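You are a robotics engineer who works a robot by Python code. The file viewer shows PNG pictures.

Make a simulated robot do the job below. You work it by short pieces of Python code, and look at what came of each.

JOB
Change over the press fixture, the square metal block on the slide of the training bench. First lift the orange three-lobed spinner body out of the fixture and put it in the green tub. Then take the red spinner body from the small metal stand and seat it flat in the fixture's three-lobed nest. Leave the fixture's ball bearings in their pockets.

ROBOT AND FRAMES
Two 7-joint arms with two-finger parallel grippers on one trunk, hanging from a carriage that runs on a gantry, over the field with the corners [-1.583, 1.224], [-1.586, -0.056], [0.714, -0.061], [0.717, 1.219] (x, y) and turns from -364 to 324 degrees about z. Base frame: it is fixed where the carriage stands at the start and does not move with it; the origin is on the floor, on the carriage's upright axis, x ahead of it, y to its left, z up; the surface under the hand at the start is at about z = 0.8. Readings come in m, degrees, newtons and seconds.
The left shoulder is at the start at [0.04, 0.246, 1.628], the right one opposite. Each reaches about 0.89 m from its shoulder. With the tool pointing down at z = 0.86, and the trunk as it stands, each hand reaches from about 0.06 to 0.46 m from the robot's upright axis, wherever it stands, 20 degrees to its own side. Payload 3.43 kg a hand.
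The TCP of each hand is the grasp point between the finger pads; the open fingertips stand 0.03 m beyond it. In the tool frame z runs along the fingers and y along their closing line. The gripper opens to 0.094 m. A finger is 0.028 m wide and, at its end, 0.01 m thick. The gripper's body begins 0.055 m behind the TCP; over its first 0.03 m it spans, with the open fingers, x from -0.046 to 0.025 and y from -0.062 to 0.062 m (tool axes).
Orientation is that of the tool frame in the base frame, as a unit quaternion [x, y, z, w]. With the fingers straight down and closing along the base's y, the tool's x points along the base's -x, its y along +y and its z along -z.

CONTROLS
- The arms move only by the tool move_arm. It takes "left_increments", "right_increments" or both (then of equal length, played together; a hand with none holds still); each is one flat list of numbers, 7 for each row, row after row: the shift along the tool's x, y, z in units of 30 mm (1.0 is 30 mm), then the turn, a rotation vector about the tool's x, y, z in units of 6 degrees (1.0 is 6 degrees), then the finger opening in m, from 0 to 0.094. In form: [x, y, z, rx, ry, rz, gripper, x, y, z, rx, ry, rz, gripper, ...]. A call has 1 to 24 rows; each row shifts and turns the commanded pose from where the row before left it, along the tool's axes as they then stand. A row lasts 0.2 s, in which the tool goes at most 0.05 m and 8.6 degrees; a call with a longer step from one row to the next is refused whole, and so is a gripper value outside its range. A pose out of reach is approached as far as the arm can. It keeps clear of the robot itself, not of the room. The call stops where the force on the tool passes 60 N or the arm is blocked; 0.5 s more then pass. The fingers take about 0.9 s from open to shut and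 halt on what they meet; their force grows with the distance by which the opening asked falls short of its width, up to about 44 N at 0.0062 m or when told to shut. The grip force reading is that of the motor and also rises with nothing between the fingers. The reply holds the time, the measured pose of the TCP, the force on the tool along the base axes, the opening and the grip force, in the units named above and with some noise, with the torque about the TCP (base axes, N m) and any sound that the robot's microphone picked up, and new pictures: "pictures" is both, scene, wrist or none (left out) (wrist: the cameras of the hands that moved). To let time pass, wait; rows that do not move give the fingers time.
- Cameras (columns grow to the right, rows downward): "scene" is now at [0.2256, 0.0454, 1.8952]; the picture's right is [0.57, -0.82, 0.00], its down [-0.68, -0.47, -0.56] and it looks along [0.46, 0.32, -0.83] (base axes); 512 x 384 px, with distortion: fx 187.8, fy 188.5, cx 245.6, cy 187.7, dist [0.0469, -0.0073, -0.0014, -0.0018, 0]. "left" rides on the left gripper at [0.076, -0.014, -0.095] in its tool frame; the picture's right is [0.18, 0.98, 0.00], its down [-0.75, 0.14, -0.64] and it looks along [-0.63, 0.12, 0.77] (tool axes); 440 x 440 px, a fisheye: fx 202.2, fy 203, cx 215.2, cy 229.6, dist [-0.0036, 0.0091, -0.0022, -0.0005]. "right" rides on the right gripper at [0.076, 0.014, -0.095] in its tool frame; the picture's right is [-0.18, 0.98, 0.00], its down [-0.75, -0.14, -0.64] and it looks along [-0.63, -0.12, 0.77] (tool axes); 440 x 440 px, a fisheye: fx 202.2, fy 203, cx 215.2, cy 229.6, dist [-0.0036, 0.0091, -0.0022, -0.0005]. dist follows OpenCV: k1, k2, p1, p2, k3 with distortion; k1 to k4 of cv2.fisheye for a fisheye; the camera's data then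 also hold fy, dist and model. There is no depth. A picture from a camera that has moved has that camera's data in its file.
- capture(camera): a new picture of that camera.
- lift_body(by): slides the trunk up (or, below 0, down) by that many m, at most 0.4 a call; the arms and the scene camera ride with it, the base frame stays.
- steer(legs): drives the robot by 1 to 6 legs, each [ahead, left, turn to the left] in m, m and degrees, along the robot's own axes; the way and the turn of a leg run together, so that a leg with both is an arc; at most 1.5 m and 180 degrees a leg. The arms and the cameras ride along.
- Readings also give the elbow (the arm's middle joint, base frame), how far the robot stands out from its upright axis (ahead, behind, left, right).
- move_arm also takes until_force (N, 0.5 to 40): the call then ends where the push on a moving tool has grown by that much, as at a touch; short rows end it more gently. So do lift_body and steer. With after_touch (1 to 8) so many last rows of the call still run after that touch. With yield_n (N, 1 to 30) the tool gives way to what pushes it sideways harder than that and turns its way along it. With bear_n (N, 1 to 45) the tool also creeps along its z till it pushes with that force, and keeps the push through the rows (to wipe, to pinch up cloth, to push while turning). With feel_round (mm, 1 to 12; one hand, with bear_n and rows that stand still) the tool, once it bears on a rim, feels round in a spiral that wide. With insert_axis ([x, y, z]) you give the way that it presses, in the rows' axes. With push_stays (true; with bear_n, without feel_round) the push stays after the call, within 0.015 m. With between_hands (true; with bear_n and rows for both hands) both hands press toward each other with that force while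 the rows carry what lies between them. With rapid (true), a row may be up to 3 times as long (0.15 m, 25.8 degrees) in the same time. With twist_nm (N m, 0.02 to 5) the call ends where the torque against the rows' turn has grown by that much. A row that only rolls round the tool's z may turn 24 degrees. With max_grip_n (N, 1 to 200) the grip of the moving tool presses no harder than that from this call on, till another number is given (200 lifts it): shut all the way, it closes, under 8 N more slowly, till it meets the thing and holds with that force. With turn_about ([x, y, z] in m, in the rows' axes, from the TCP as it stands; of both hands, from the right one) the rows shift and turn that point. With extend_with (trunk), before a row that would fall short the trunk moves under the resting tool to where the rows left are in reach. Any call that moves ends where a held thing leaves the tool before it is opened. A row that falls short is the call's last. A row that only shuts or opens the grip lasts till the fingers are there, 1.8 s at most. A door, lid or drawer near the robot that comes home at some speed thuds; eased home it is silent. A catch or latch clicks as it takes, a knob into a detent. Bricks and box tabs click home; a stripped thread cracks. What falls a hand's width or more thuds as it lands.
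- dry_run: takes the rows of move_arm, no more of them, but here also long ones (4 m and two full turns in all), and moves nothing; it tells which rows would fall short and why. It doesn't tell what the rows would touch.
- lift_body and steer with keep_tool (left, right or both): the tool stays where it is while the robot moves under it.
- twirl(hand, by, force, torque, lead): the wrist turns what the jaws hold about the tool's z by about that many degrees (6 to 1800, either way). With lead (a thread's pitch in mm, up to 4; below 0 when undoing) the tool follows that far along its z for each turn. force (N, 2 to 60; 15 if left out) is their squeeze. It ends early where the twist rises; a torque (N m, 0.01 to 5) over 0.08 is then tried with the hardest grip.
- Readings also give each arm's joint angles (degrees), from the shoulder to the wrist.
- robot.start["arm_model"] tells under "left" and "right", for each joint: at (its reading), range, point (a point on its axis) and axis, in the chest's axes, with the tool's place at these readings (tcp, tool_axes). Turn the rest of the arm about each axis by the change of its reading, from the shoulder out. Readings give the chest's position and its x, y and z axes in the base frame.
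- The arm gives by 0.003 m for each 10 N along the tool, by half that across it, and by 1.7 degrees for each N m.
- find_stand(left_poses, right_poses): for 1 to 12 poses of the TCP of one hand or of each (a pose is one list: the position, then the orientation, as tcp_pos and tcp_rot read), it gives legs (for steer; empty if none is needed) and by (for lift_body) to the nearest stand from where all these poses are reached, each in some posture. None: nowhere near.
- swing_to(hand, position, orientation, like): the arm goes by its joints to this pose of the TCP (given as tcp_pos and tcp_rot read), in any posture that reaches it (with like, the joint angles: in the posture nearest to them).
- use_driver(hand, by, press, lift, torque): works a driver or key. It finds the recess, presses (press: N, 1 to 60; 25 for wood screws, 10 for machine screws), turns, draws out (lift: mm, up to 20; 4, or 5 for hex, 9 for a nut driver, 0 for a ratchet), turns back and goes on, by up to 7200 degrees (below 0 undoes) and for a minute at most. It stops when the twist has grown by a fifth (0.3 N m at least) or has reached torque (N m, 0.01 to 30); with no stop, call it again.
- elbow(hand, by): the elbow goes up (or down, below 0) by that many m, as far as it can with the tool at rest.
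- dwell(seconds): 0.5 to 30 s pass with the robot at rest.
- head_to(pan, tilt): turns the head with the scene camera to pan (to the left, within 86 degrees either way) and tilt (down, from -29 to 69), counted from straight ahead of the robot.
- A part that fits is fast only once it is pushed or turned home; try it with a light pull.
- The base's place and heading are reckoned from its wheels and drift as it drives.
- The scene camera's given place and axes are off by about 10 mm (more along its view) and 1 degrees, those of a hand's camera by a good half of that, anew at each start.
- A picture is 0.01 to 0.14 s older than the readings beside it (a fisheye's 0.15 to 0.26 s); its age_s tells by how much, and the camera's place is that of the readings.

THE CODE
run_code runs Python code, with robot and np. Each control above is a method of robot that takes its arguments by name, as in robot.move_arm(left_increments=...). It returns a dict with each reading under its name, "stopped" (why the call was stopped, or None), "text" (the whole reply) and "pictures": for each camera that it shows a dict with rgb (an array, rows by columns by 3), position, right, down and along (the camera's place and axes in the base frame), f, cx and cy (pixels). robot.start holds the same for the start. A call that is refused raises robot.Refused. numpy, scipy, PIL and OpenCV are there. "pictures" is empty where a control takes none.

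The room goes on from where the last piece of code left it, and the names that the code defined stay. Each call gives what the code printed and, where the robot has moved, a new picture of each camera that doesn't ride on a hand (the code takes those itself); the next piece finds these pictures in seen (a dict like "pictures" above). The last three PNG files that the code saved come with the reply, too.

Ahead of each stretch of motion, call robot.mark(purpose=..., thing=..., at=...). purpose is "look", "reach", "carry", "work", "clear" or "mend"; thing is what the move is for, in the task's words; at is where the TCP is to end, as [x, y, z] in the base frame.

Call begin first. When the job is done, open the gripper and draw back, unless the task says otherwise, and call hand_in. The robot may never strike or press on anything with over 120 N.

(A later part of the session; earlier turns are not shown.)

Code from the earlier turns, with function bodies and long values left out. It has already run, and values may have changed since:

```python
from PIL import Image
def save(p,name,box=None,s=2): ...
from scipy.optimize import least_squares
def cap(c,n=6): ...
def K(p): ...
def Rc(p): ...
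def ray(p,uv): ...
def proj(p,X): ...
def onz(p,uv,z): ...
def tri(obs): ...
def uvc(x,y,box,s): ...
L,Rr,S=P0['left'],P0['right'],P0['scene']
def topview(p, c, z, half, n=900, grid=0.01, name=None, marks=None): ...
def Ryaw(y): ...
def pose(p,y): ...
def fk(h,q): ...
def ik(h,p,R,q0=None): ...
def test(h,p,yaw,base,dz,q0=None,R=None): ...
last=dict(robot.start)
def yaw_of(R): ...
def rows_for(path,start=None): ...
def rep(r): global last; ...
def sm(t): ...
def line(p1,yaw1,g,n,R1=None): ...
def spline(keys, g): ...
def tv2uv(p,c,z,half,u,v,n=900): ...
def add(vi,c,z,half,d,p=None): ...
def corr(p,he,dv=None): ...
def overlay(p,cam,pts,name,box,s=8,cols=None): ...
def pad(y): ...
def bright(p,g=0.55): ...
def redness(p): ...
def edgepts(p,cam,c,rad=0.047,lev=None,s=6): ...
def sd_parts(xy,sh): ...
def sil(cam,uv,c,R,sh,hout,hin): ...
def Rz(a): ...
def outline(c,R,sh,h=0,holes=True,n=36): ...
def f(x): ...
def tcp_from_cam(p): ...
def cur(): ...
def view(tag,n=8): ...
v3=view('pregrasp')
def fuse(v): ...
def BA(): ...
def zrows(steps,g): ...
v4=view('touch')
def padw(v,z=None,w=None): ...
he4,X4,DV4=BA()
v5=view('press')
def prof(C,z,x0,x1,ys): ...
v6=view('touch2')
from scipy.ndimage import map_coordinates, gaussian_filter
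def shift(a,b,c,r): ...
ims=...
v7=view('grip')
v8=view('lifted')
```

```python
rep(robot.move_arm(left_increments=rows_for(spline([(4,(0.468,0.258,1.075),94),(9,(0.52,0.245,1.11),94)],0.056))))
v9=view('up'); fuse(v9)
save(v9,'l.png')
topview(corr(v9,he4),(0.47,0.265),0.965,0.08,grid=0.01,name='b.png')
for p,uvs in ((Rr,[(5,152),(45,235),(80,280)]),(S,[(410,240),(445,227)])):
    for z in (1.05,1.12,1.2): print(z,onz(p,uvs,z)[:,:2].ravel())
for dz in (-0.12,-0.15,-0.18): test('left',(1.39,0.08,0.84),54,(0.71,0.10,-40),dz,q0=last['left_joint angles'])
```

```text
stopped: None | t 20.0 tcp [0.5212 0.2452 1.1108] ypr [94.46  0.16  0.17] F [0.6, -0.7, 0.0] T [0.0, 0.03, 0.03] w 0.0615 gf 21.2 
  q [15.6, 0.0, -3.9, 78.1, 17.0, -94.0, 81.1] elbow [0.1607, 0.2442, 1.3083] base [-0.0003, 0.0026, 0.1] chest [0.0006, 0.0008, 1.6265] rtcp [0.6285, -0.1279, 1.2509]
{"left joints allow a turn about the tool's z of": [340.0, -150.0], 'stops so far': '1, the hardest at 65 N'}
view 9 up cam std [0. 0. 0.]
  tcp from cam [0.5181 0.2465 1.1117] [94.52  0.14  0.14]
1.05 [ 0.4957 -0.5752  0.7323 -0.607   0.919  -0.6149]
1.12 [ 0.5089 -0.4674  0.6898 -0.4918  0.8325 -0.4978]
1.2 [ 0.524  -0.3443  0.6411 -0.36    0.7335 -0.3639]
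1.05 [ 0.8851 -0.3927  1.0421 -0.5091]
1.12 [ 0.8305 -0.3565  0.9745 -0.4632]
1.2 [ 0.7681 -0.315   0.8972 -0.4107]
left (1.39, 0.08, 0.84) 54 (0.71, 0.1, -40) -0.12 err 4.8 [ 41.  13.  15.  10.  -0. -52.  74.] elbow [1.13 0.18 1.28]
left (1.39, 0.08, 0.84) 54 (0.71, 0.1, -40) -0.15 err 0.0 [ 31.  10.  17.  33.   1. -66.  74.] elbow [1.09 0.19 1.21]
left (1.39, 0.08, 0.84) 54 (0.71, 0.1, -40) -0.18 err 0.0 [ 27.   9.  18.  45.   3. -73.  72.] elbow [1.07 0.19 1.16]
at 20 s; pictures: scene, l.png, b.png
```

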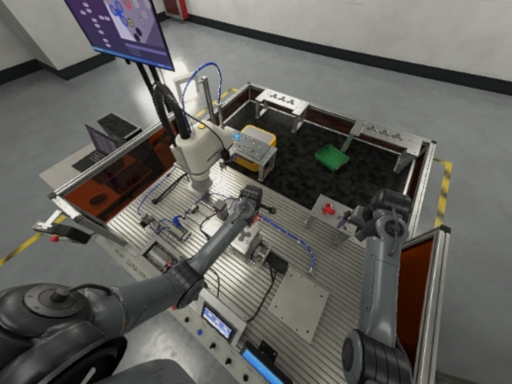

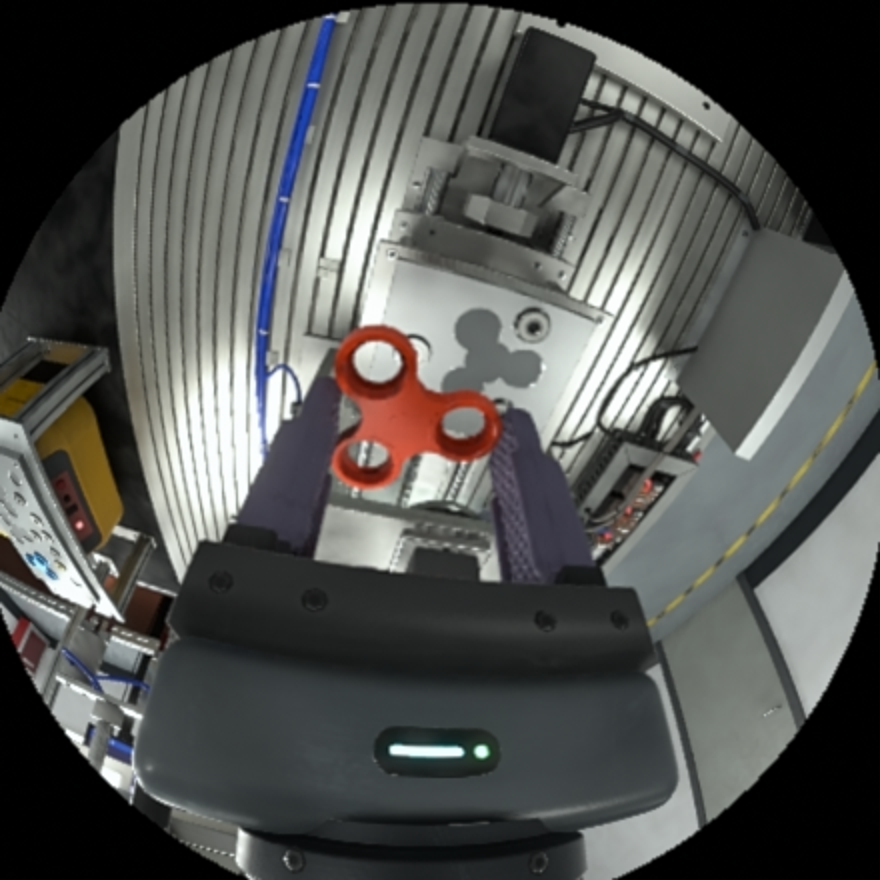

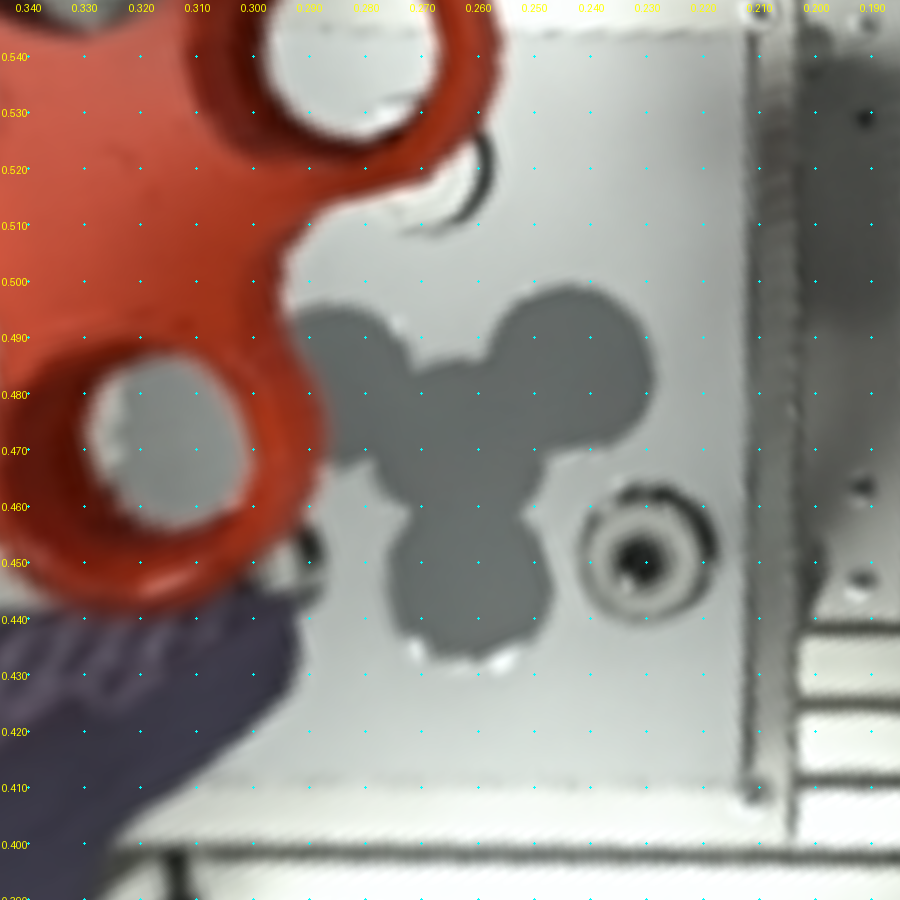

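```python
def leg_to(x,y,h):
    bx,by,bh=last['robot x, y, heading']; th=np.radians(h-bh)
    d=Rz(-bh-(h-bh)/2).apply([x-bx,y-by,0])[:2]/(np.sinc(th/2/np.pi))
    return [float(d[0]),float(d[1]),float(h-bh)]
def sweep(leg,n=6):
    bx,by,bh=last['robot x, y, heading']
    for t in np.linspace(0,1,n):
        th=leg[2]*t; b=np.array([bx,by,0])+Rz(bh+th/2).apply([leg[0]*t,leg[1]*t,0])*np.sinc(np.radians(th)/2/np.pi)
        print(np.round(b[:2],3),[np.round(b+Rz(th).apply(np.array(last[k])-[bx,by,0]),2) for k in ('left_tcp_pos','left_elbow','right_tcp_pos')])
leg=leg_to(0.70,0.08,-40); print(leg); sweep(leg)
r=rep(robot.steer(legs=[leg]))
S2=cap('scene'); v10=view('neartub'); fuse(v10)
save(v10,'l.png')
topview(S2,(1.2,0.1),0.8,0.6,grid=0.1,name='c.png');
```

```text
[0.6449493604174307, 0.31815129139588466, -40.1]
[-0.     0.003] [array([0.52, 0.25, 1.11]), array([0.16, 0.24, 1.31]), array([ 0.63, -0.13,  1.25])]
[0.133 0.057] [array([0.68, 0.22, 1.11]), array([0.33, 0.27, 1.31]), array([ 0.74, -0.16,  1.25])]
[0.272 0.093] [array([0.84, 0.18, 1.11]), array([0.49, 0.28, 1.31]), array([ 0.84, -0.21,  1.25])]
[0.415 0.109] [array([0.99, 0.12, 1.11]), array([0.66, 0.26, 1.31]), array([ 0.94, -0.27,  1.25])]
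[0.558 0.104] [array([1.13, 0.03, 1.11]), array([0.82, 0.22, 1.31]), array([ 1.02, -0.34,  1.25])]
[0.7  0.08] [array([ 1.26, -0.07,  1.11]), array([0.98, 0.16, 1.31]), array([ 1.1 , -0.42,  1.25])]
stopped: None | t 24.0 tcp [ 1.2564 -0.0798  1.1116] ypr [53.75  0.2   0.1 ] F [-0.4, -0.6, -0.4] T [-0.01, 0.0, 0.01] w 0.0615 gf 21.2 
  q [15.6, 0.0, -3.8, 78.1, 17.0, -93.9, 81.0] elbow [0.9837, 0.1559, 1.3091] base [0.7022, 0.0758, -40.4] chest [0.703, 0.0731, 1.6277] rtcp [1.0956, -0.4337, 1.2517]
{'stops so far': '1, the hardest at 65 N'}
view 10 neartub cam std [0. 0. 0.]
  tcp from cam [ 1.2547 -0.0803  1.1107] [53.86  0.18  0.23]
at 24 s; pictures: scene, l.png, c.png
```

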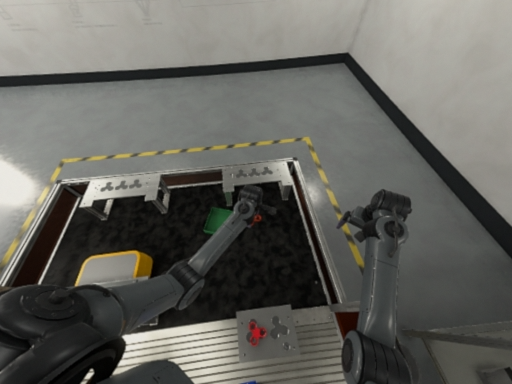

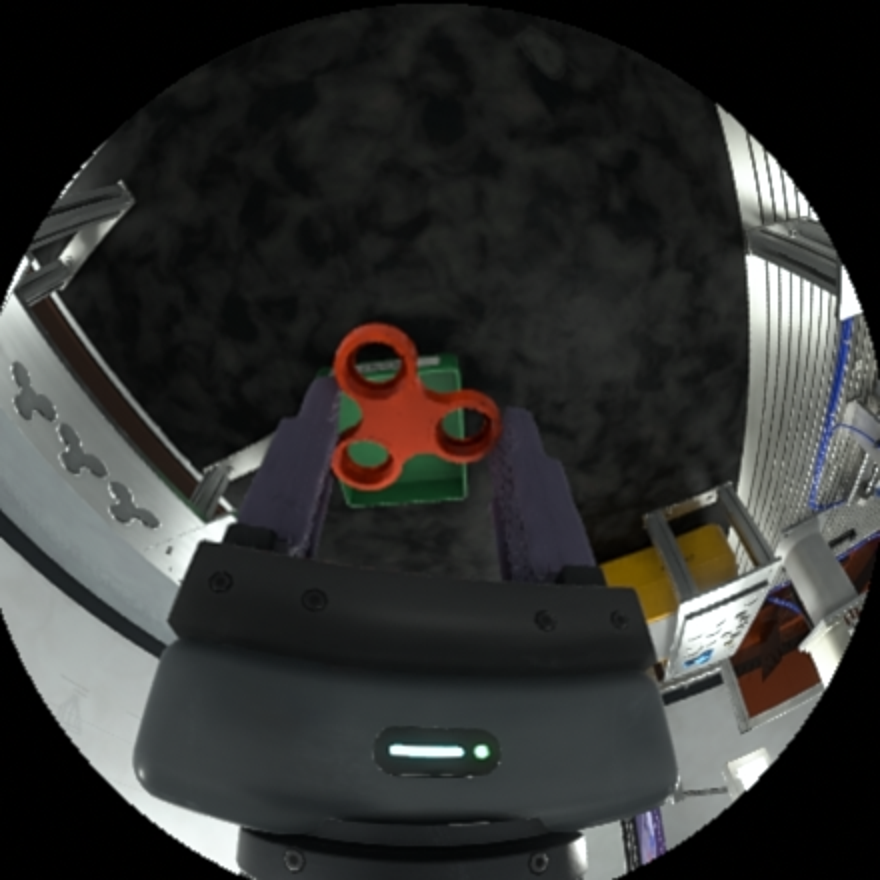

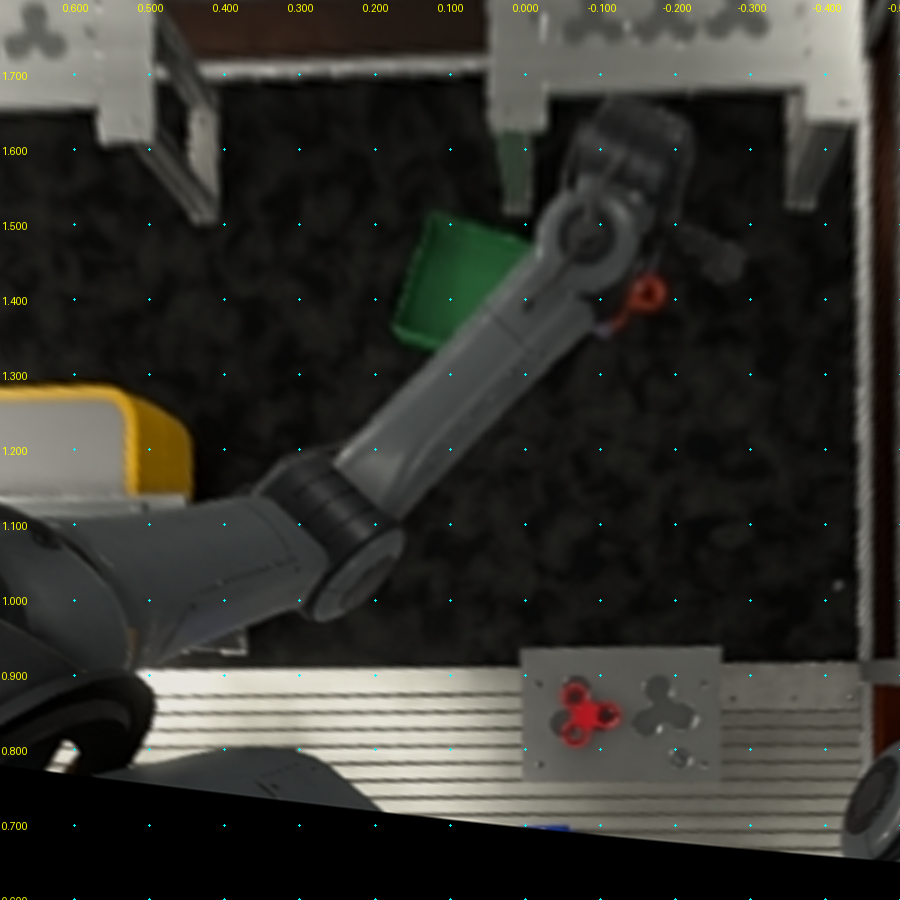

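```python
rep(robot.lift_body(by=-0.17))
v11=view('neartub2'); fuse(v11)
save(bright(v10,0.7),'a.png',(140,150,280,290),7)
save(bright(v11,0.7),'b.png',(130,160,290,320),6)
save(v11,'l.png')
```

```text
stopped: None | t 26.6 tcp [ 1.2565 -0.079   0.9414] ypr [53.75  0.1   0.05] F [-1.0, 0.2, -0.3] T [-0.01, 0.0, 0.01] w 0.0615 gf 20.9 
  q [15.7, 0.0, -4.0, 78.1, 17.8, -94.1, 80.4] elbow [0.9852, 0.1516, 1.1412] base [0.7025, 0.0757, -40.4] chest [0.7032, 0.0729, 1.4577] rtcp [1.0953, -0.4335, 1.0828]
{'stops so far': '1, the hardest at 65 N'}
view 11 neartub2 cam std [0. 0. 0.]
  tcp from cam [ 1.2547 -0.079   0.9418] [53.81  0.18  0.21]
at 27 s; pictures: scene, a.png, b.png, l.png
```

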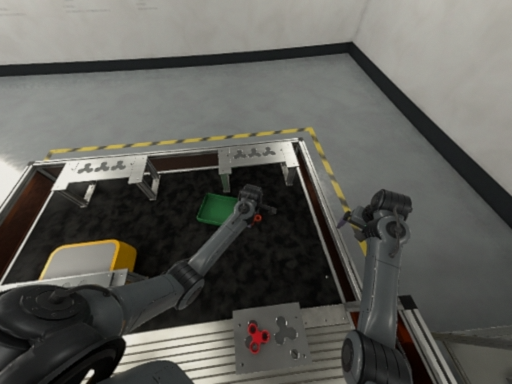

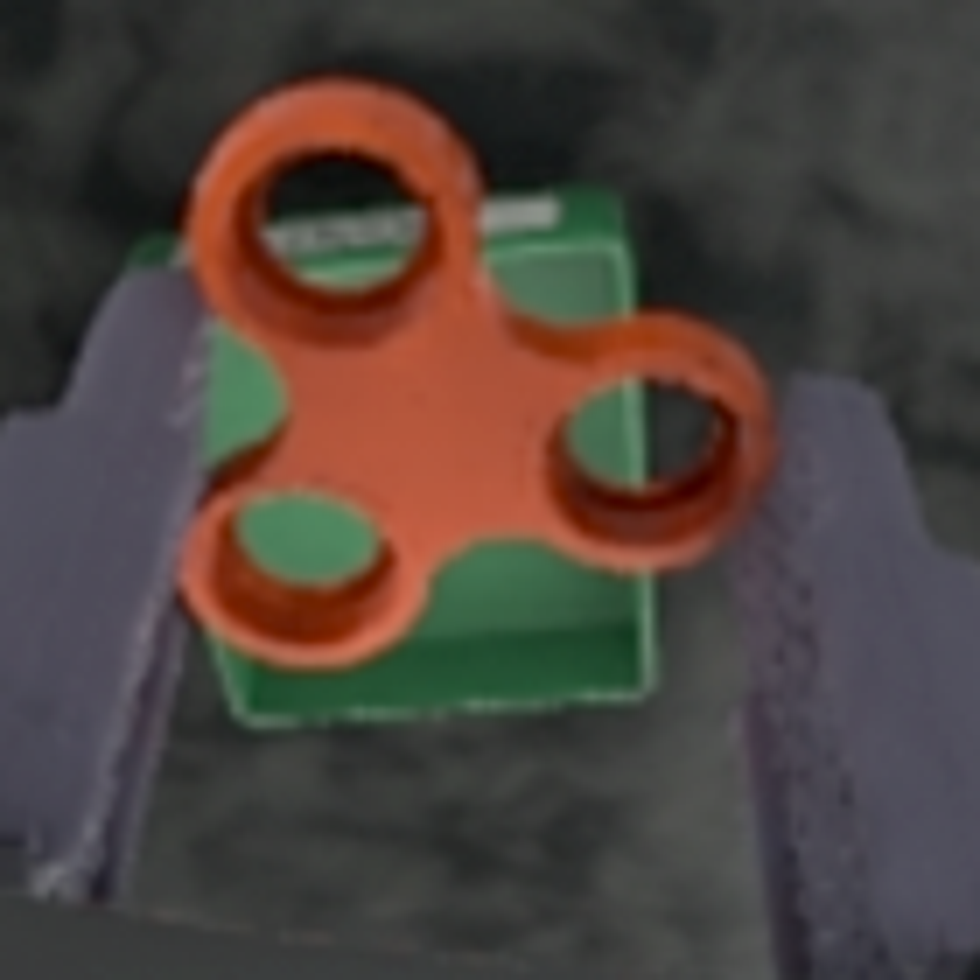

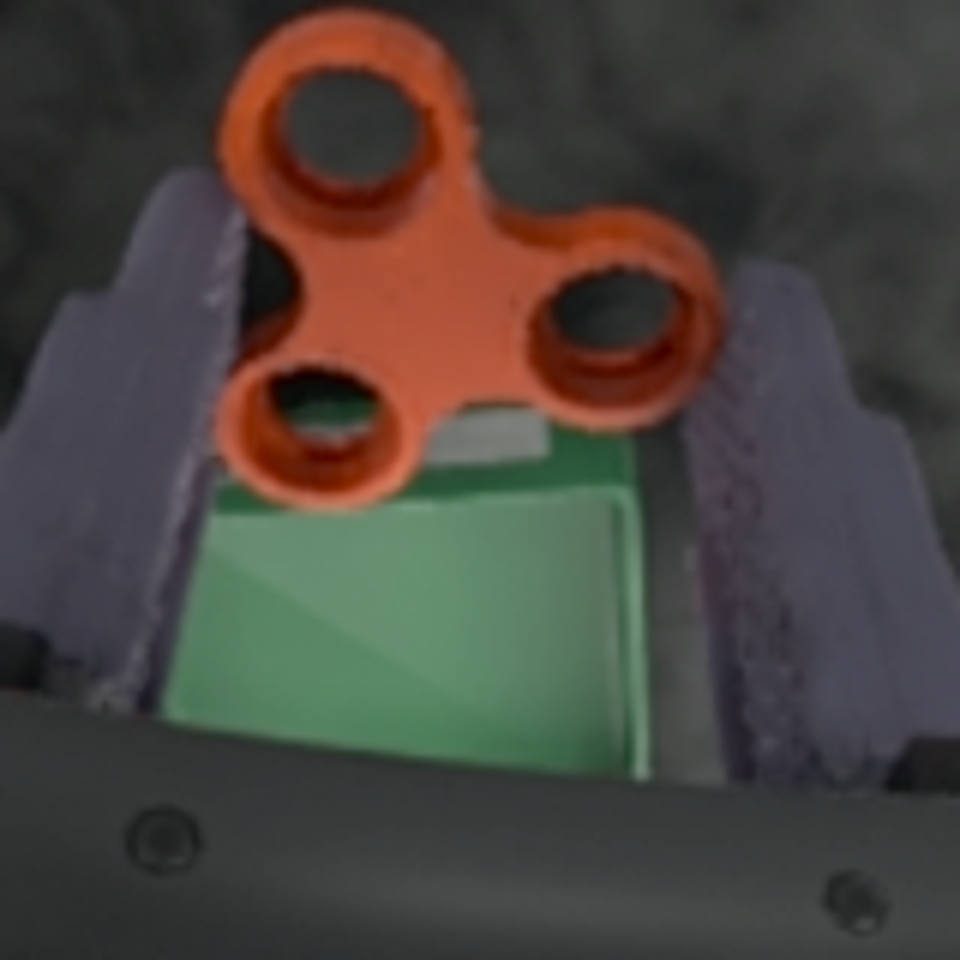

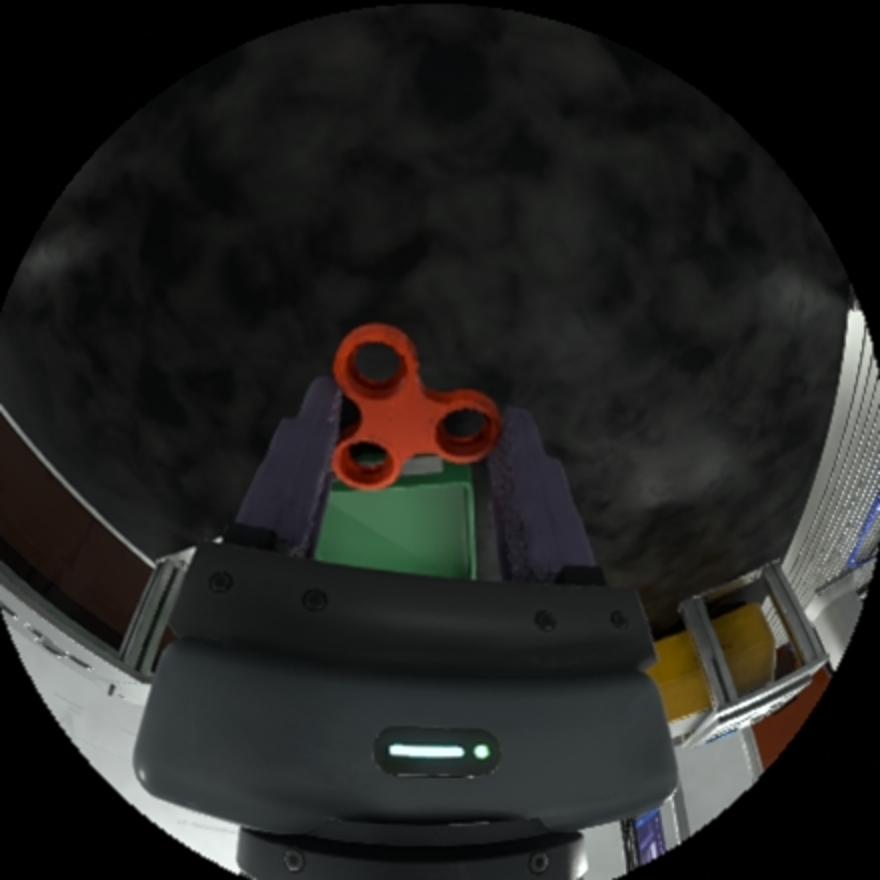

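```python
he=he4
C10,C11=corr(v10,he),corr(v11,he)
Xr,e=tri([(C10,uvc(622,241,(140,150),7)),(C11,uvc(632,490,(130,160),6))]); print(Xr,e)
cs=onz(C10,[uvc(*q,(140,150),7) for q in [(622,241),(650,692),(243,722)]],Xr[2]); print(cs,'centre',(cs[0]+cs[2])/2,np.linalg.norm(cs[1]-cs[0]),np.linalg.norm(cs[2]-cs[1]),np.degrees(np.arctan2(*(cs[1]-cs[0])[1::-1])))
for z in (0.79,0.8,0.81): print(z,onz(C10,[uvc(617,187,(140,150),7),uvc(630,628,(140,150),7)],z).ravel())
print('rack foot',tri([(C10,np.array([122,181])/2),(C10,np.array([122,181])/2+.01)]) if 0 else onz(C11,[np.array([218,540])/2],0.8))
print('stand foot',tri([(C10,np.array([731,484])/2),(C11,np.array([778,563])/2)]))
S3=cap('scene'); topview(S3,(0.84,-0.08),0.975,0.15,grid=0.02,name='c.png')
topview(C10,(1.3,0.05),Xr[2],0.3,grid=0.05,name='a.png');
```

```text
[1.2688 0.0239 0.8384] [array([-0.4,  0. ]), array([ 0.5, -0.1])]
[[1.2681 0.0241 0.8384]
 [1.3307 0.1976 0.8384]
 [1.4764 0.1458 0.8384]] centre [1.3722 0.085  0.8384] 0.1844111807900162 0.15462752806896665 70.15250389489427
0.79 [1.2687 0.0294 0.79   1.3395 0.2071 0.79  ]
0.8 [1.2674 0.0249 0.8    1.3365 0.1983 0.8   ]
0.81 [1.2661 0.0204 0.81   1.3335 0.1895 0.81  ]
rack foot [[1.5447 0.0248 0.8   ]]
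stand foot (array([0.9174, 0.415 , 0.8111]), [array([-0.4,  0.3]), array([ 0.5, -0.4])])
at 27 s; pictures: c.png, a.png
```

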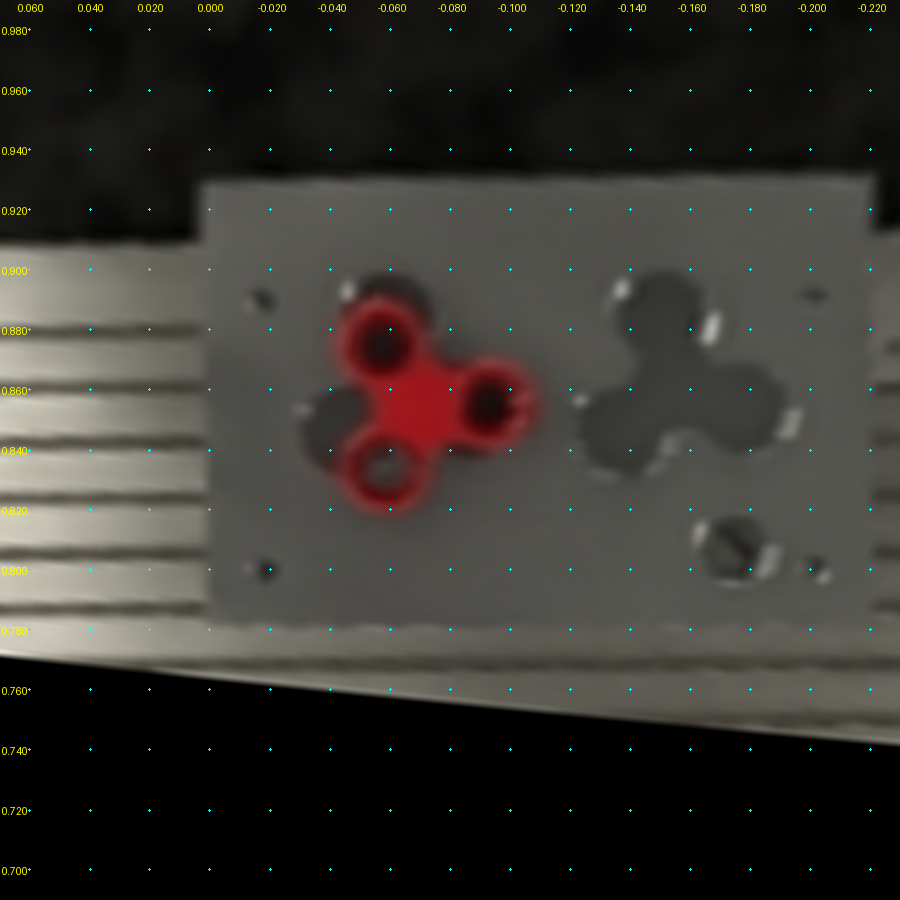

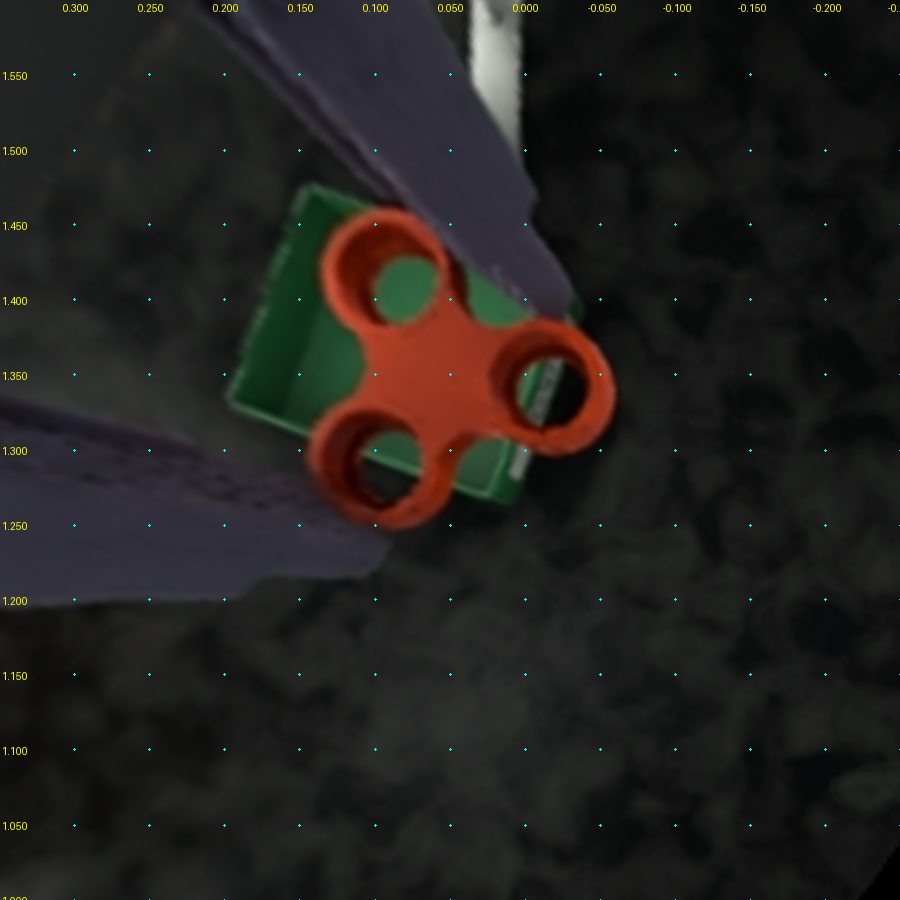

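```python
rows=rows_for(spline([(8,(1.355,0.073,0.922),60),(10,(1.362,0.083,0.895),61),(14,(1.362,0.083,0.854),61)],0.056))
d=robot.dry_run(left_increments=rows+zrows([20],0.056))['text']; print(d); assert 'every row' in d
robot.mark(purpose='carry',thing='orange spinner body',at=[1.362,0.083,0.838])
r=rep(robot.move_arm(left_increments=rows)); assert r['stopped'] is None
rep(robot.move_arm(left_increments=zrows([3,3,2]+[1.5]*12,0.056),until_force=2.5))
v12=view('intub'); save(v12,'l.png')
```

```text
every row is in reach
stopped: None | t 29.9 tcp [1.3632 0.0826 0.8554] ypr [60.92 -0.17  0.3 ] F [0.7, -0.5, 0.0] T [-0.01, 0.02, 0.01] w 0.0615 gf 21.1 
  q [20.2, 5.7, 21.9, 56.9, 12.4, -77.7, 66.8] elbow [1.0303, 0.1734, 1.1536] base [0.7025, 0.0758, -40.4] chest [0.7031, 0.073, 1.4577] rtcp [1.0954, -0.4346, 1.0813]
{"left joints allow a turn about the tool's z of": [360.0, -230.0], 'stops so far': '1, the hardest at 65 N'}
stopped: stopped in row 11 (left hand): the force on the tool changed by as much as was asked; the commanded pose now lies on the row's line, as far along as the tool got | t 32.7 tcp [1.3631 0.0806 0.8354] ypr [60.92 -0.17  0.3 ] F [-1.5, -0.2, 0.9] T [0.0, -0.01, -0.01] w 0.0615 gf 21.3 
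  q [21.6, 6.0, 22.6, 51.8, 11.8, -73.9, 66.9] elbow [1.0372, 0.1744, 1.1587] base [0.7025, 0.0757, -40.4] chest [0.7031, 0.0729, 1.4577] rtcp [1.0955, -0.4346, 1.0813]
{"left joints allow a turn about the tool's z of": [360.0, -230.0], 'stops so far': '1, the hardest at 65 N', 'stopped in row 11 (left hand)': "the force on the tool changed by as much as was asked; the commanded pose now lies on the row's line, as far along as the tool got"}
view 12 intub cam std [0. 0. 0.]
  tcp from cam [1.3605 0.0811 0.8352] [60.92 -0.14  0.27]
at 33 s; pictures: scene, l.png
```

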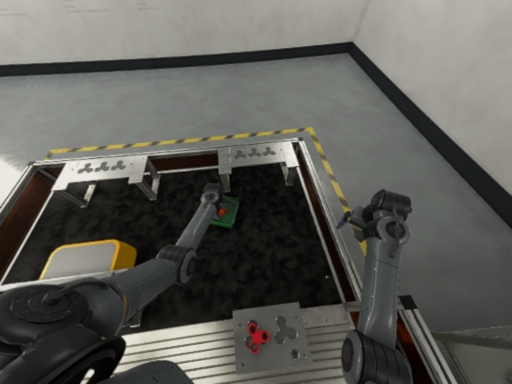

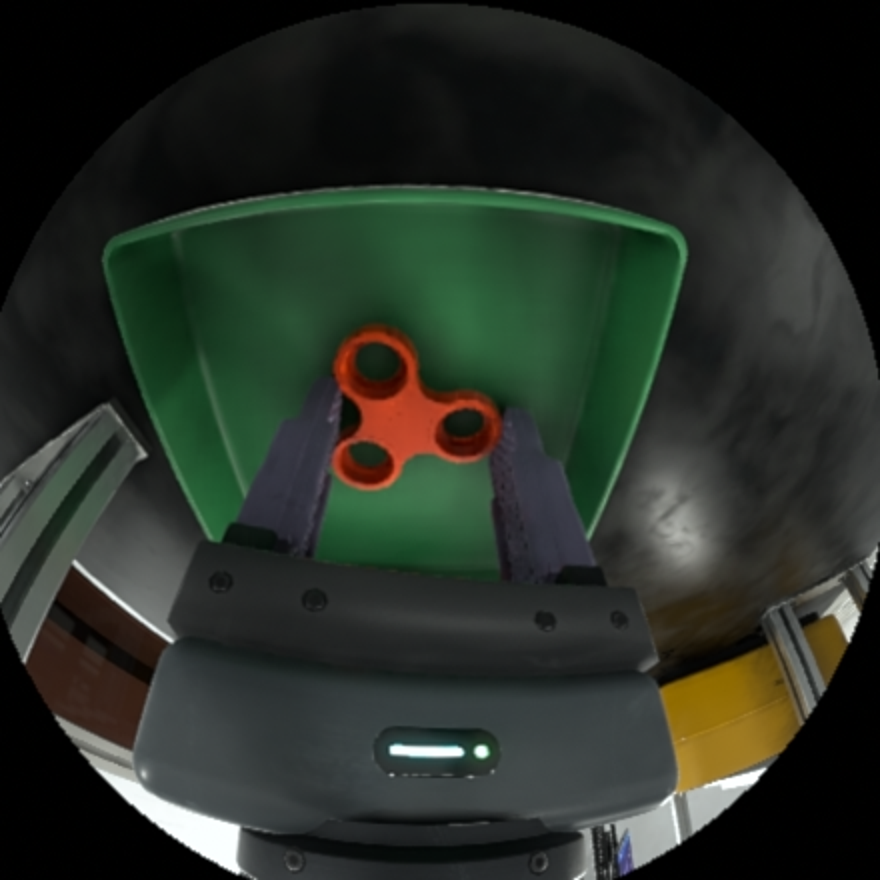

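```python
print('panel post',tri([(S,np.array([443,227.])),(S3,np.array([406,301.]))]))
robot.mark(purpose='clear',thing='orange spinner body in the green tub',at=[1.222,-0.038,1.11])
rows=zrows([0],0.073)+rows_for(spline([(4,(1.361,0.080,0.895),61),(6,(1.345,0.066,0.92),60),(13,(1.222,-0.038,0.94),53.6)],0.073))
r=rep(robot.move_arm(left_increments=rows)); assert r['stopped'] is None
rep(robot.lift_body(by=0.17))
v13=view('aftertub'); save(v13,'l.png')
leg=leg_to(0.297,-0.009,-32); print(leg); sweep(leg)
```

```text
panel post (array([ 0.903 , -0.4153,  1.193 ]), [array([2. , 0.2]), array([-2.5,  0.4])])
stopped: None | t 36.5 tcp [ 1.2228 -0.0359  0.9415] ypr [53.59  0.21 -0.67] F [-0.7, 0.7, 0.3] T [-0.04, -0.03, 0.02] w 0.0736 gf 0.1 
  q [6.0, 1.7, -4.9, 90.4, 22.6, -96.0, 76.4] elbow [0.9525, 0.1956, 1.1234] base [0.7025, 0.0757, -40.4] chest [0.7032, 0.0729, 1.4577] rtcp [1.0956, -0.4347, 1.0813]
{"left joints allow a turn about the tool's z of": [330.0, -140.0], 'stops so far': '1, the hardest at 65 N'}
stopped: None | t 39.2 tcp [ 1.2233 -0.0356  1.1124] ypr [53.59  0.21 -0.67] F [-0.7, -0.2, 0.1] T [0.01, -0.01, -0.03] w 0.0736 gf 0.0 
  q [6.0, 1.8, -5.2, 90.2, 23.8, -95.9, 75.4] elbow [0.9485, 0.2005, 1.294] base [0.7025, 0.0758, -40.4] chest [0.7026, 0.0724, 1.6262] rtcp [1.0952, -0.4338, 1.2512]
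{'stops so far': '1, the hardest at 65 N'}
view 13 aftertub cam std [0. 0. 0.]
  tcp from cam [ 1.2196 -0.036   1.1115] [53.59  0.22 -0.59]
[-0.27738740050531446, -0.30819677193196615, 8.399999999999999]
[0.702 0.076] [array([ 1.22, -0.04,  1.11]), array([0.95, 0.2 , 1.29]), array([ 1.1 , -0.43,  1.25])]
[0.62  0.064] [array([ 1.14, -0.03,  1.11]), array([0.86, 0.2 , 1.29]), array([ 1.03, -0.43,  1.25])]
[0.539 0.049] [array([ 1.07, -0.03,  1.11]), array([0.78, 0.19, 1.29]), array([ 0.96, -0.44,  1.25])]
[0.458 0.032] [array([ 0.99, -0.03,  1.11]), array([0.69, 0.18, 1.29]), array([ 0.89, -0.44,  1.25])]
[0.377 0.013] [array([ 0.91, -0.04,  1.11]), array([0.61, 0.17, 1.29]), array([ 0.83, -0.45,  1.25])]
[ 0.297 -0.009] [array([ 0.83, -0.04,  1.11]), array([0.52, 0.15, 1.29]), array([ 0.76, -0.46,  1.25])]
at 39 s; pictures: scene, l.png
```

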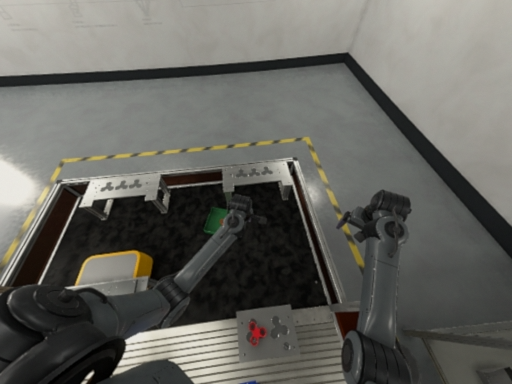

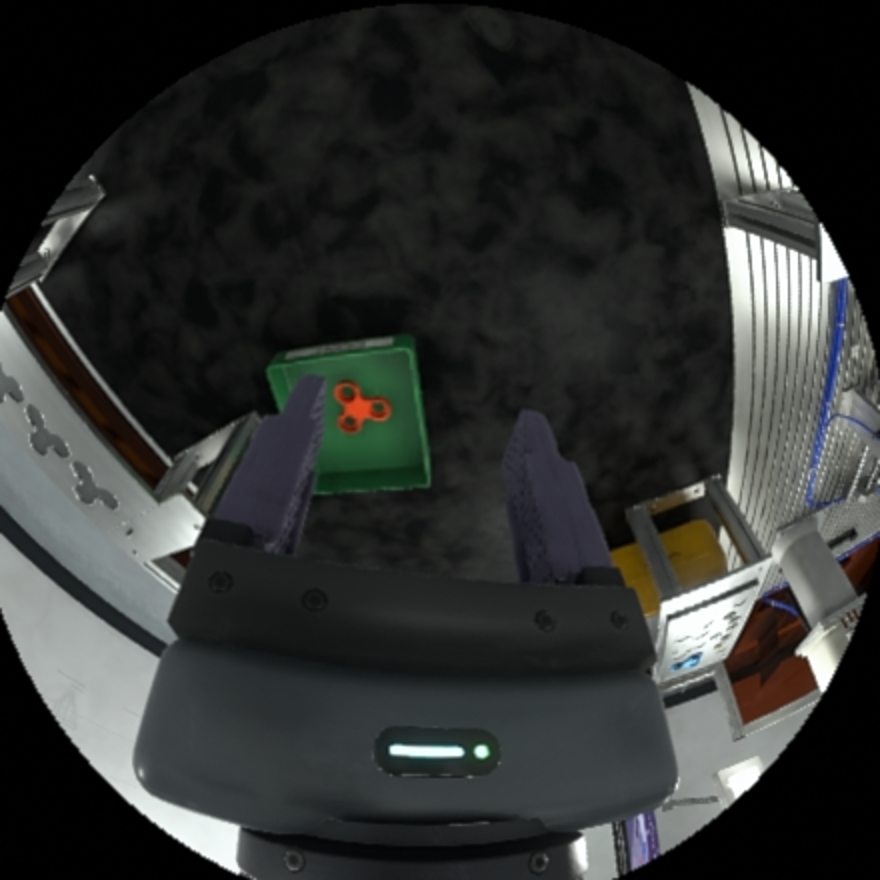

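```python
leg=leg_to(0.33,0.02,-20); print(leg); sweep(leg)
robot.mark(purpose='reach',thing='red spinner body',at=[0.83,-0.046,1.005])
r=rep(robot.steer(legs=[leg]))
v14=view('nearstand'); fuse(v14); save(v14,'l.png')
topview(corr(v14,he),(0.835,-0.06),0.98,0.1,grid=0.02,name='a.png');
```

```text
[-0.29543187044210345, -0.2368505433252099, 20.4]
[0.702 0.076] [array([ 1.22, -0.04,  1.11]), array([0.95, 0.2 , 1.29]), array([ 1.1 , -0.43,  1.25])]
[0.627 0.075] [array([1.15, 0.  , 1.11]), array([0.86, 0.22, 1.29]), array([ 1.05, -0.41,  1.25])]
[0.551 0.069] [array([1.08, 0.03, 1.11]), array([0.78, 0.23, 1.29]), array([ 1.01, -0.38,  1.25])]
[0.476 0.058] [array([1.01, 0.06, 1.11]), array([0.69, 0.23, 1.29]), array([ 0.97, -0.36,  1.25])]
[0.403 0.042] [array([0.93, 0.08, 1.11]), array([0.6 , 0.23, 1.29]), array([ 0.92, -0.34,  1.25])]
[0.33 0.02] [array([0.86, 0.1 , 1.11]), array([0.52, 0.22, 1.29]), array([ 0.88, -0.32,  1.25])]
stopped: None | t 41.8 tcp [0.8584 0.0998 1.1114] ypr [73.9   0.16 -0.6 ] F [-0.1, -0.1, 0.7] T [-0.02, 0.0, -0.01] w 0.0736 gf 0.0 
  q [6.1, 1.8, -5.2, 90.2, 23.8, -96.0, 75.4] elbow [0.5257, 0.2242, 1.2944] base [0.3322, 0.0214, -20.2] chest [0.3332, 0.0223, 1.6276] rtcp [0.877, -0.3186, 1.252]
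{'stops so far': '1, the hardest at 65 N'}
view 14 nearstand cam std [0. 0. 0.]
  tcp from cam [0.8564 0.0999 1.1113] [73.92  0.18 -0.63]
at 42 s; pictures: scene, l.png, a.png
```

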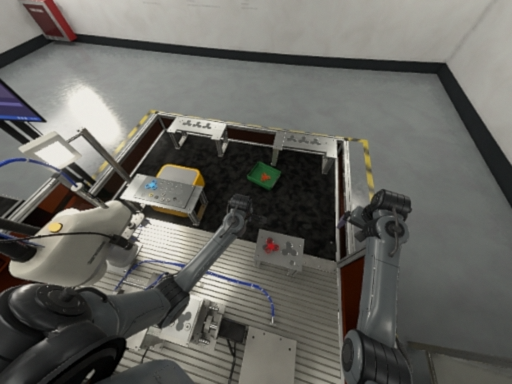

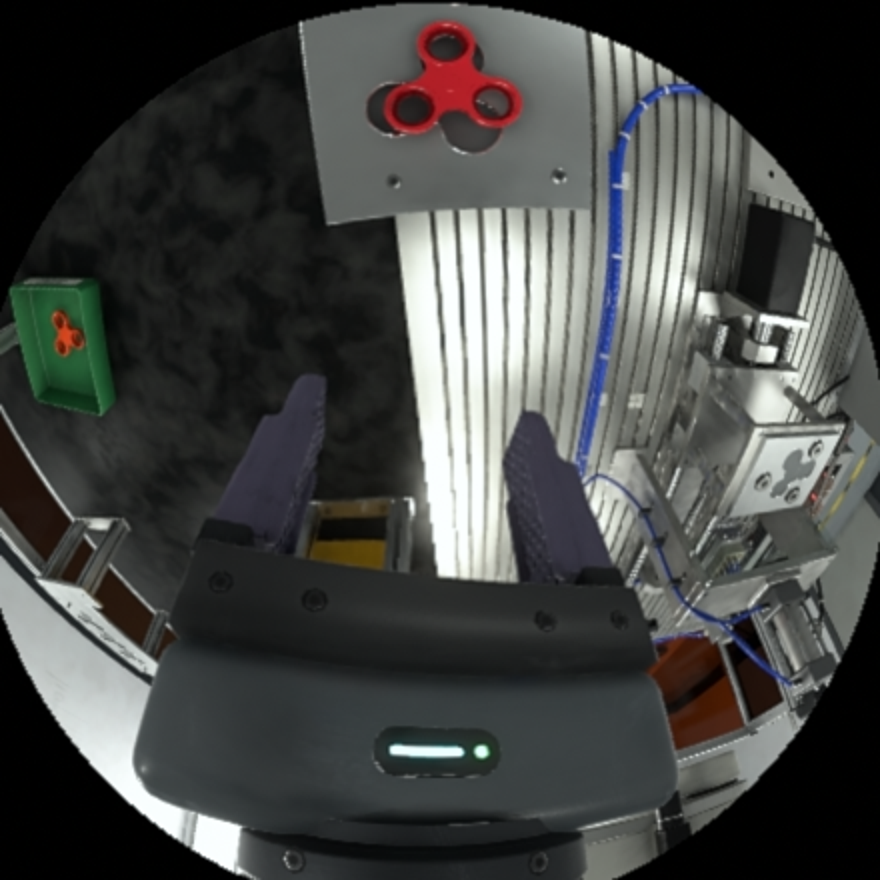

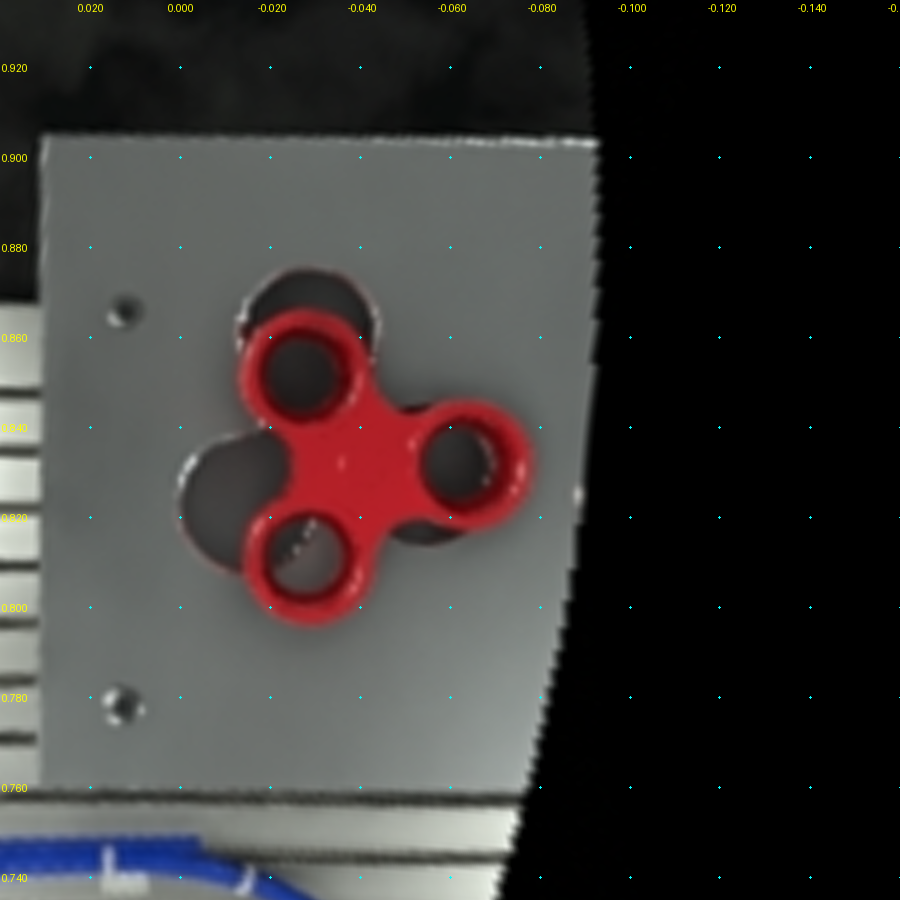

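```python
rows=rows_for(spline([(8,(0.828,-0.026,1.075),62.5),(12,(0.8246,-0.0368,1.028),61.3)],0.0736))
d=robot.dry_run(left_increments=rows+zrows([25],0.0736))['text']; print(d); assert 'every row' in d
r=rep(robot.move_arm(left_increments=rows))
v15=view('prered',14); fuse(v15); save(bright(v15,0.8),'l.png',(110,110,330,290),5)
topview(corr(v15,he),(0.831,-0.04),0.978,0.07,grid=0.01,name='a.png',marks=padw(v15));
```

```text
every row is in reach
stopped: None | t 44.6 tcp [ 0.8243 -0.038   1.0275] ypr [61.34 -0.08  0.35] F [0.5, -0.1, -0.2] T [0.02, 0.0, 0.02] w 0.0736 gf 0.0 
  q [13.4, -7.6, -15.5, 65.5, 20.9, -80.2, 77.9] elbow [0.5386, 0.1539, 1.3104] base [0.3317, 0.0213, -20.2] chest [0.3328, 0.0222, 1.6276] rtcp [0.8766, -0.3187, 1.2521]
{"left joints allow a turn about the tool's z of": [360.0, -20.0], 'stops so far': '1, the hardest at 65 N'}
view 15 prered cam std [0. 0. 0.]
  tcp from cam [ 0.8249 -0.0388  1.0285] [61.25  0.07  0.37]
at 45 s; pictures: scene, l.png, a.png
```

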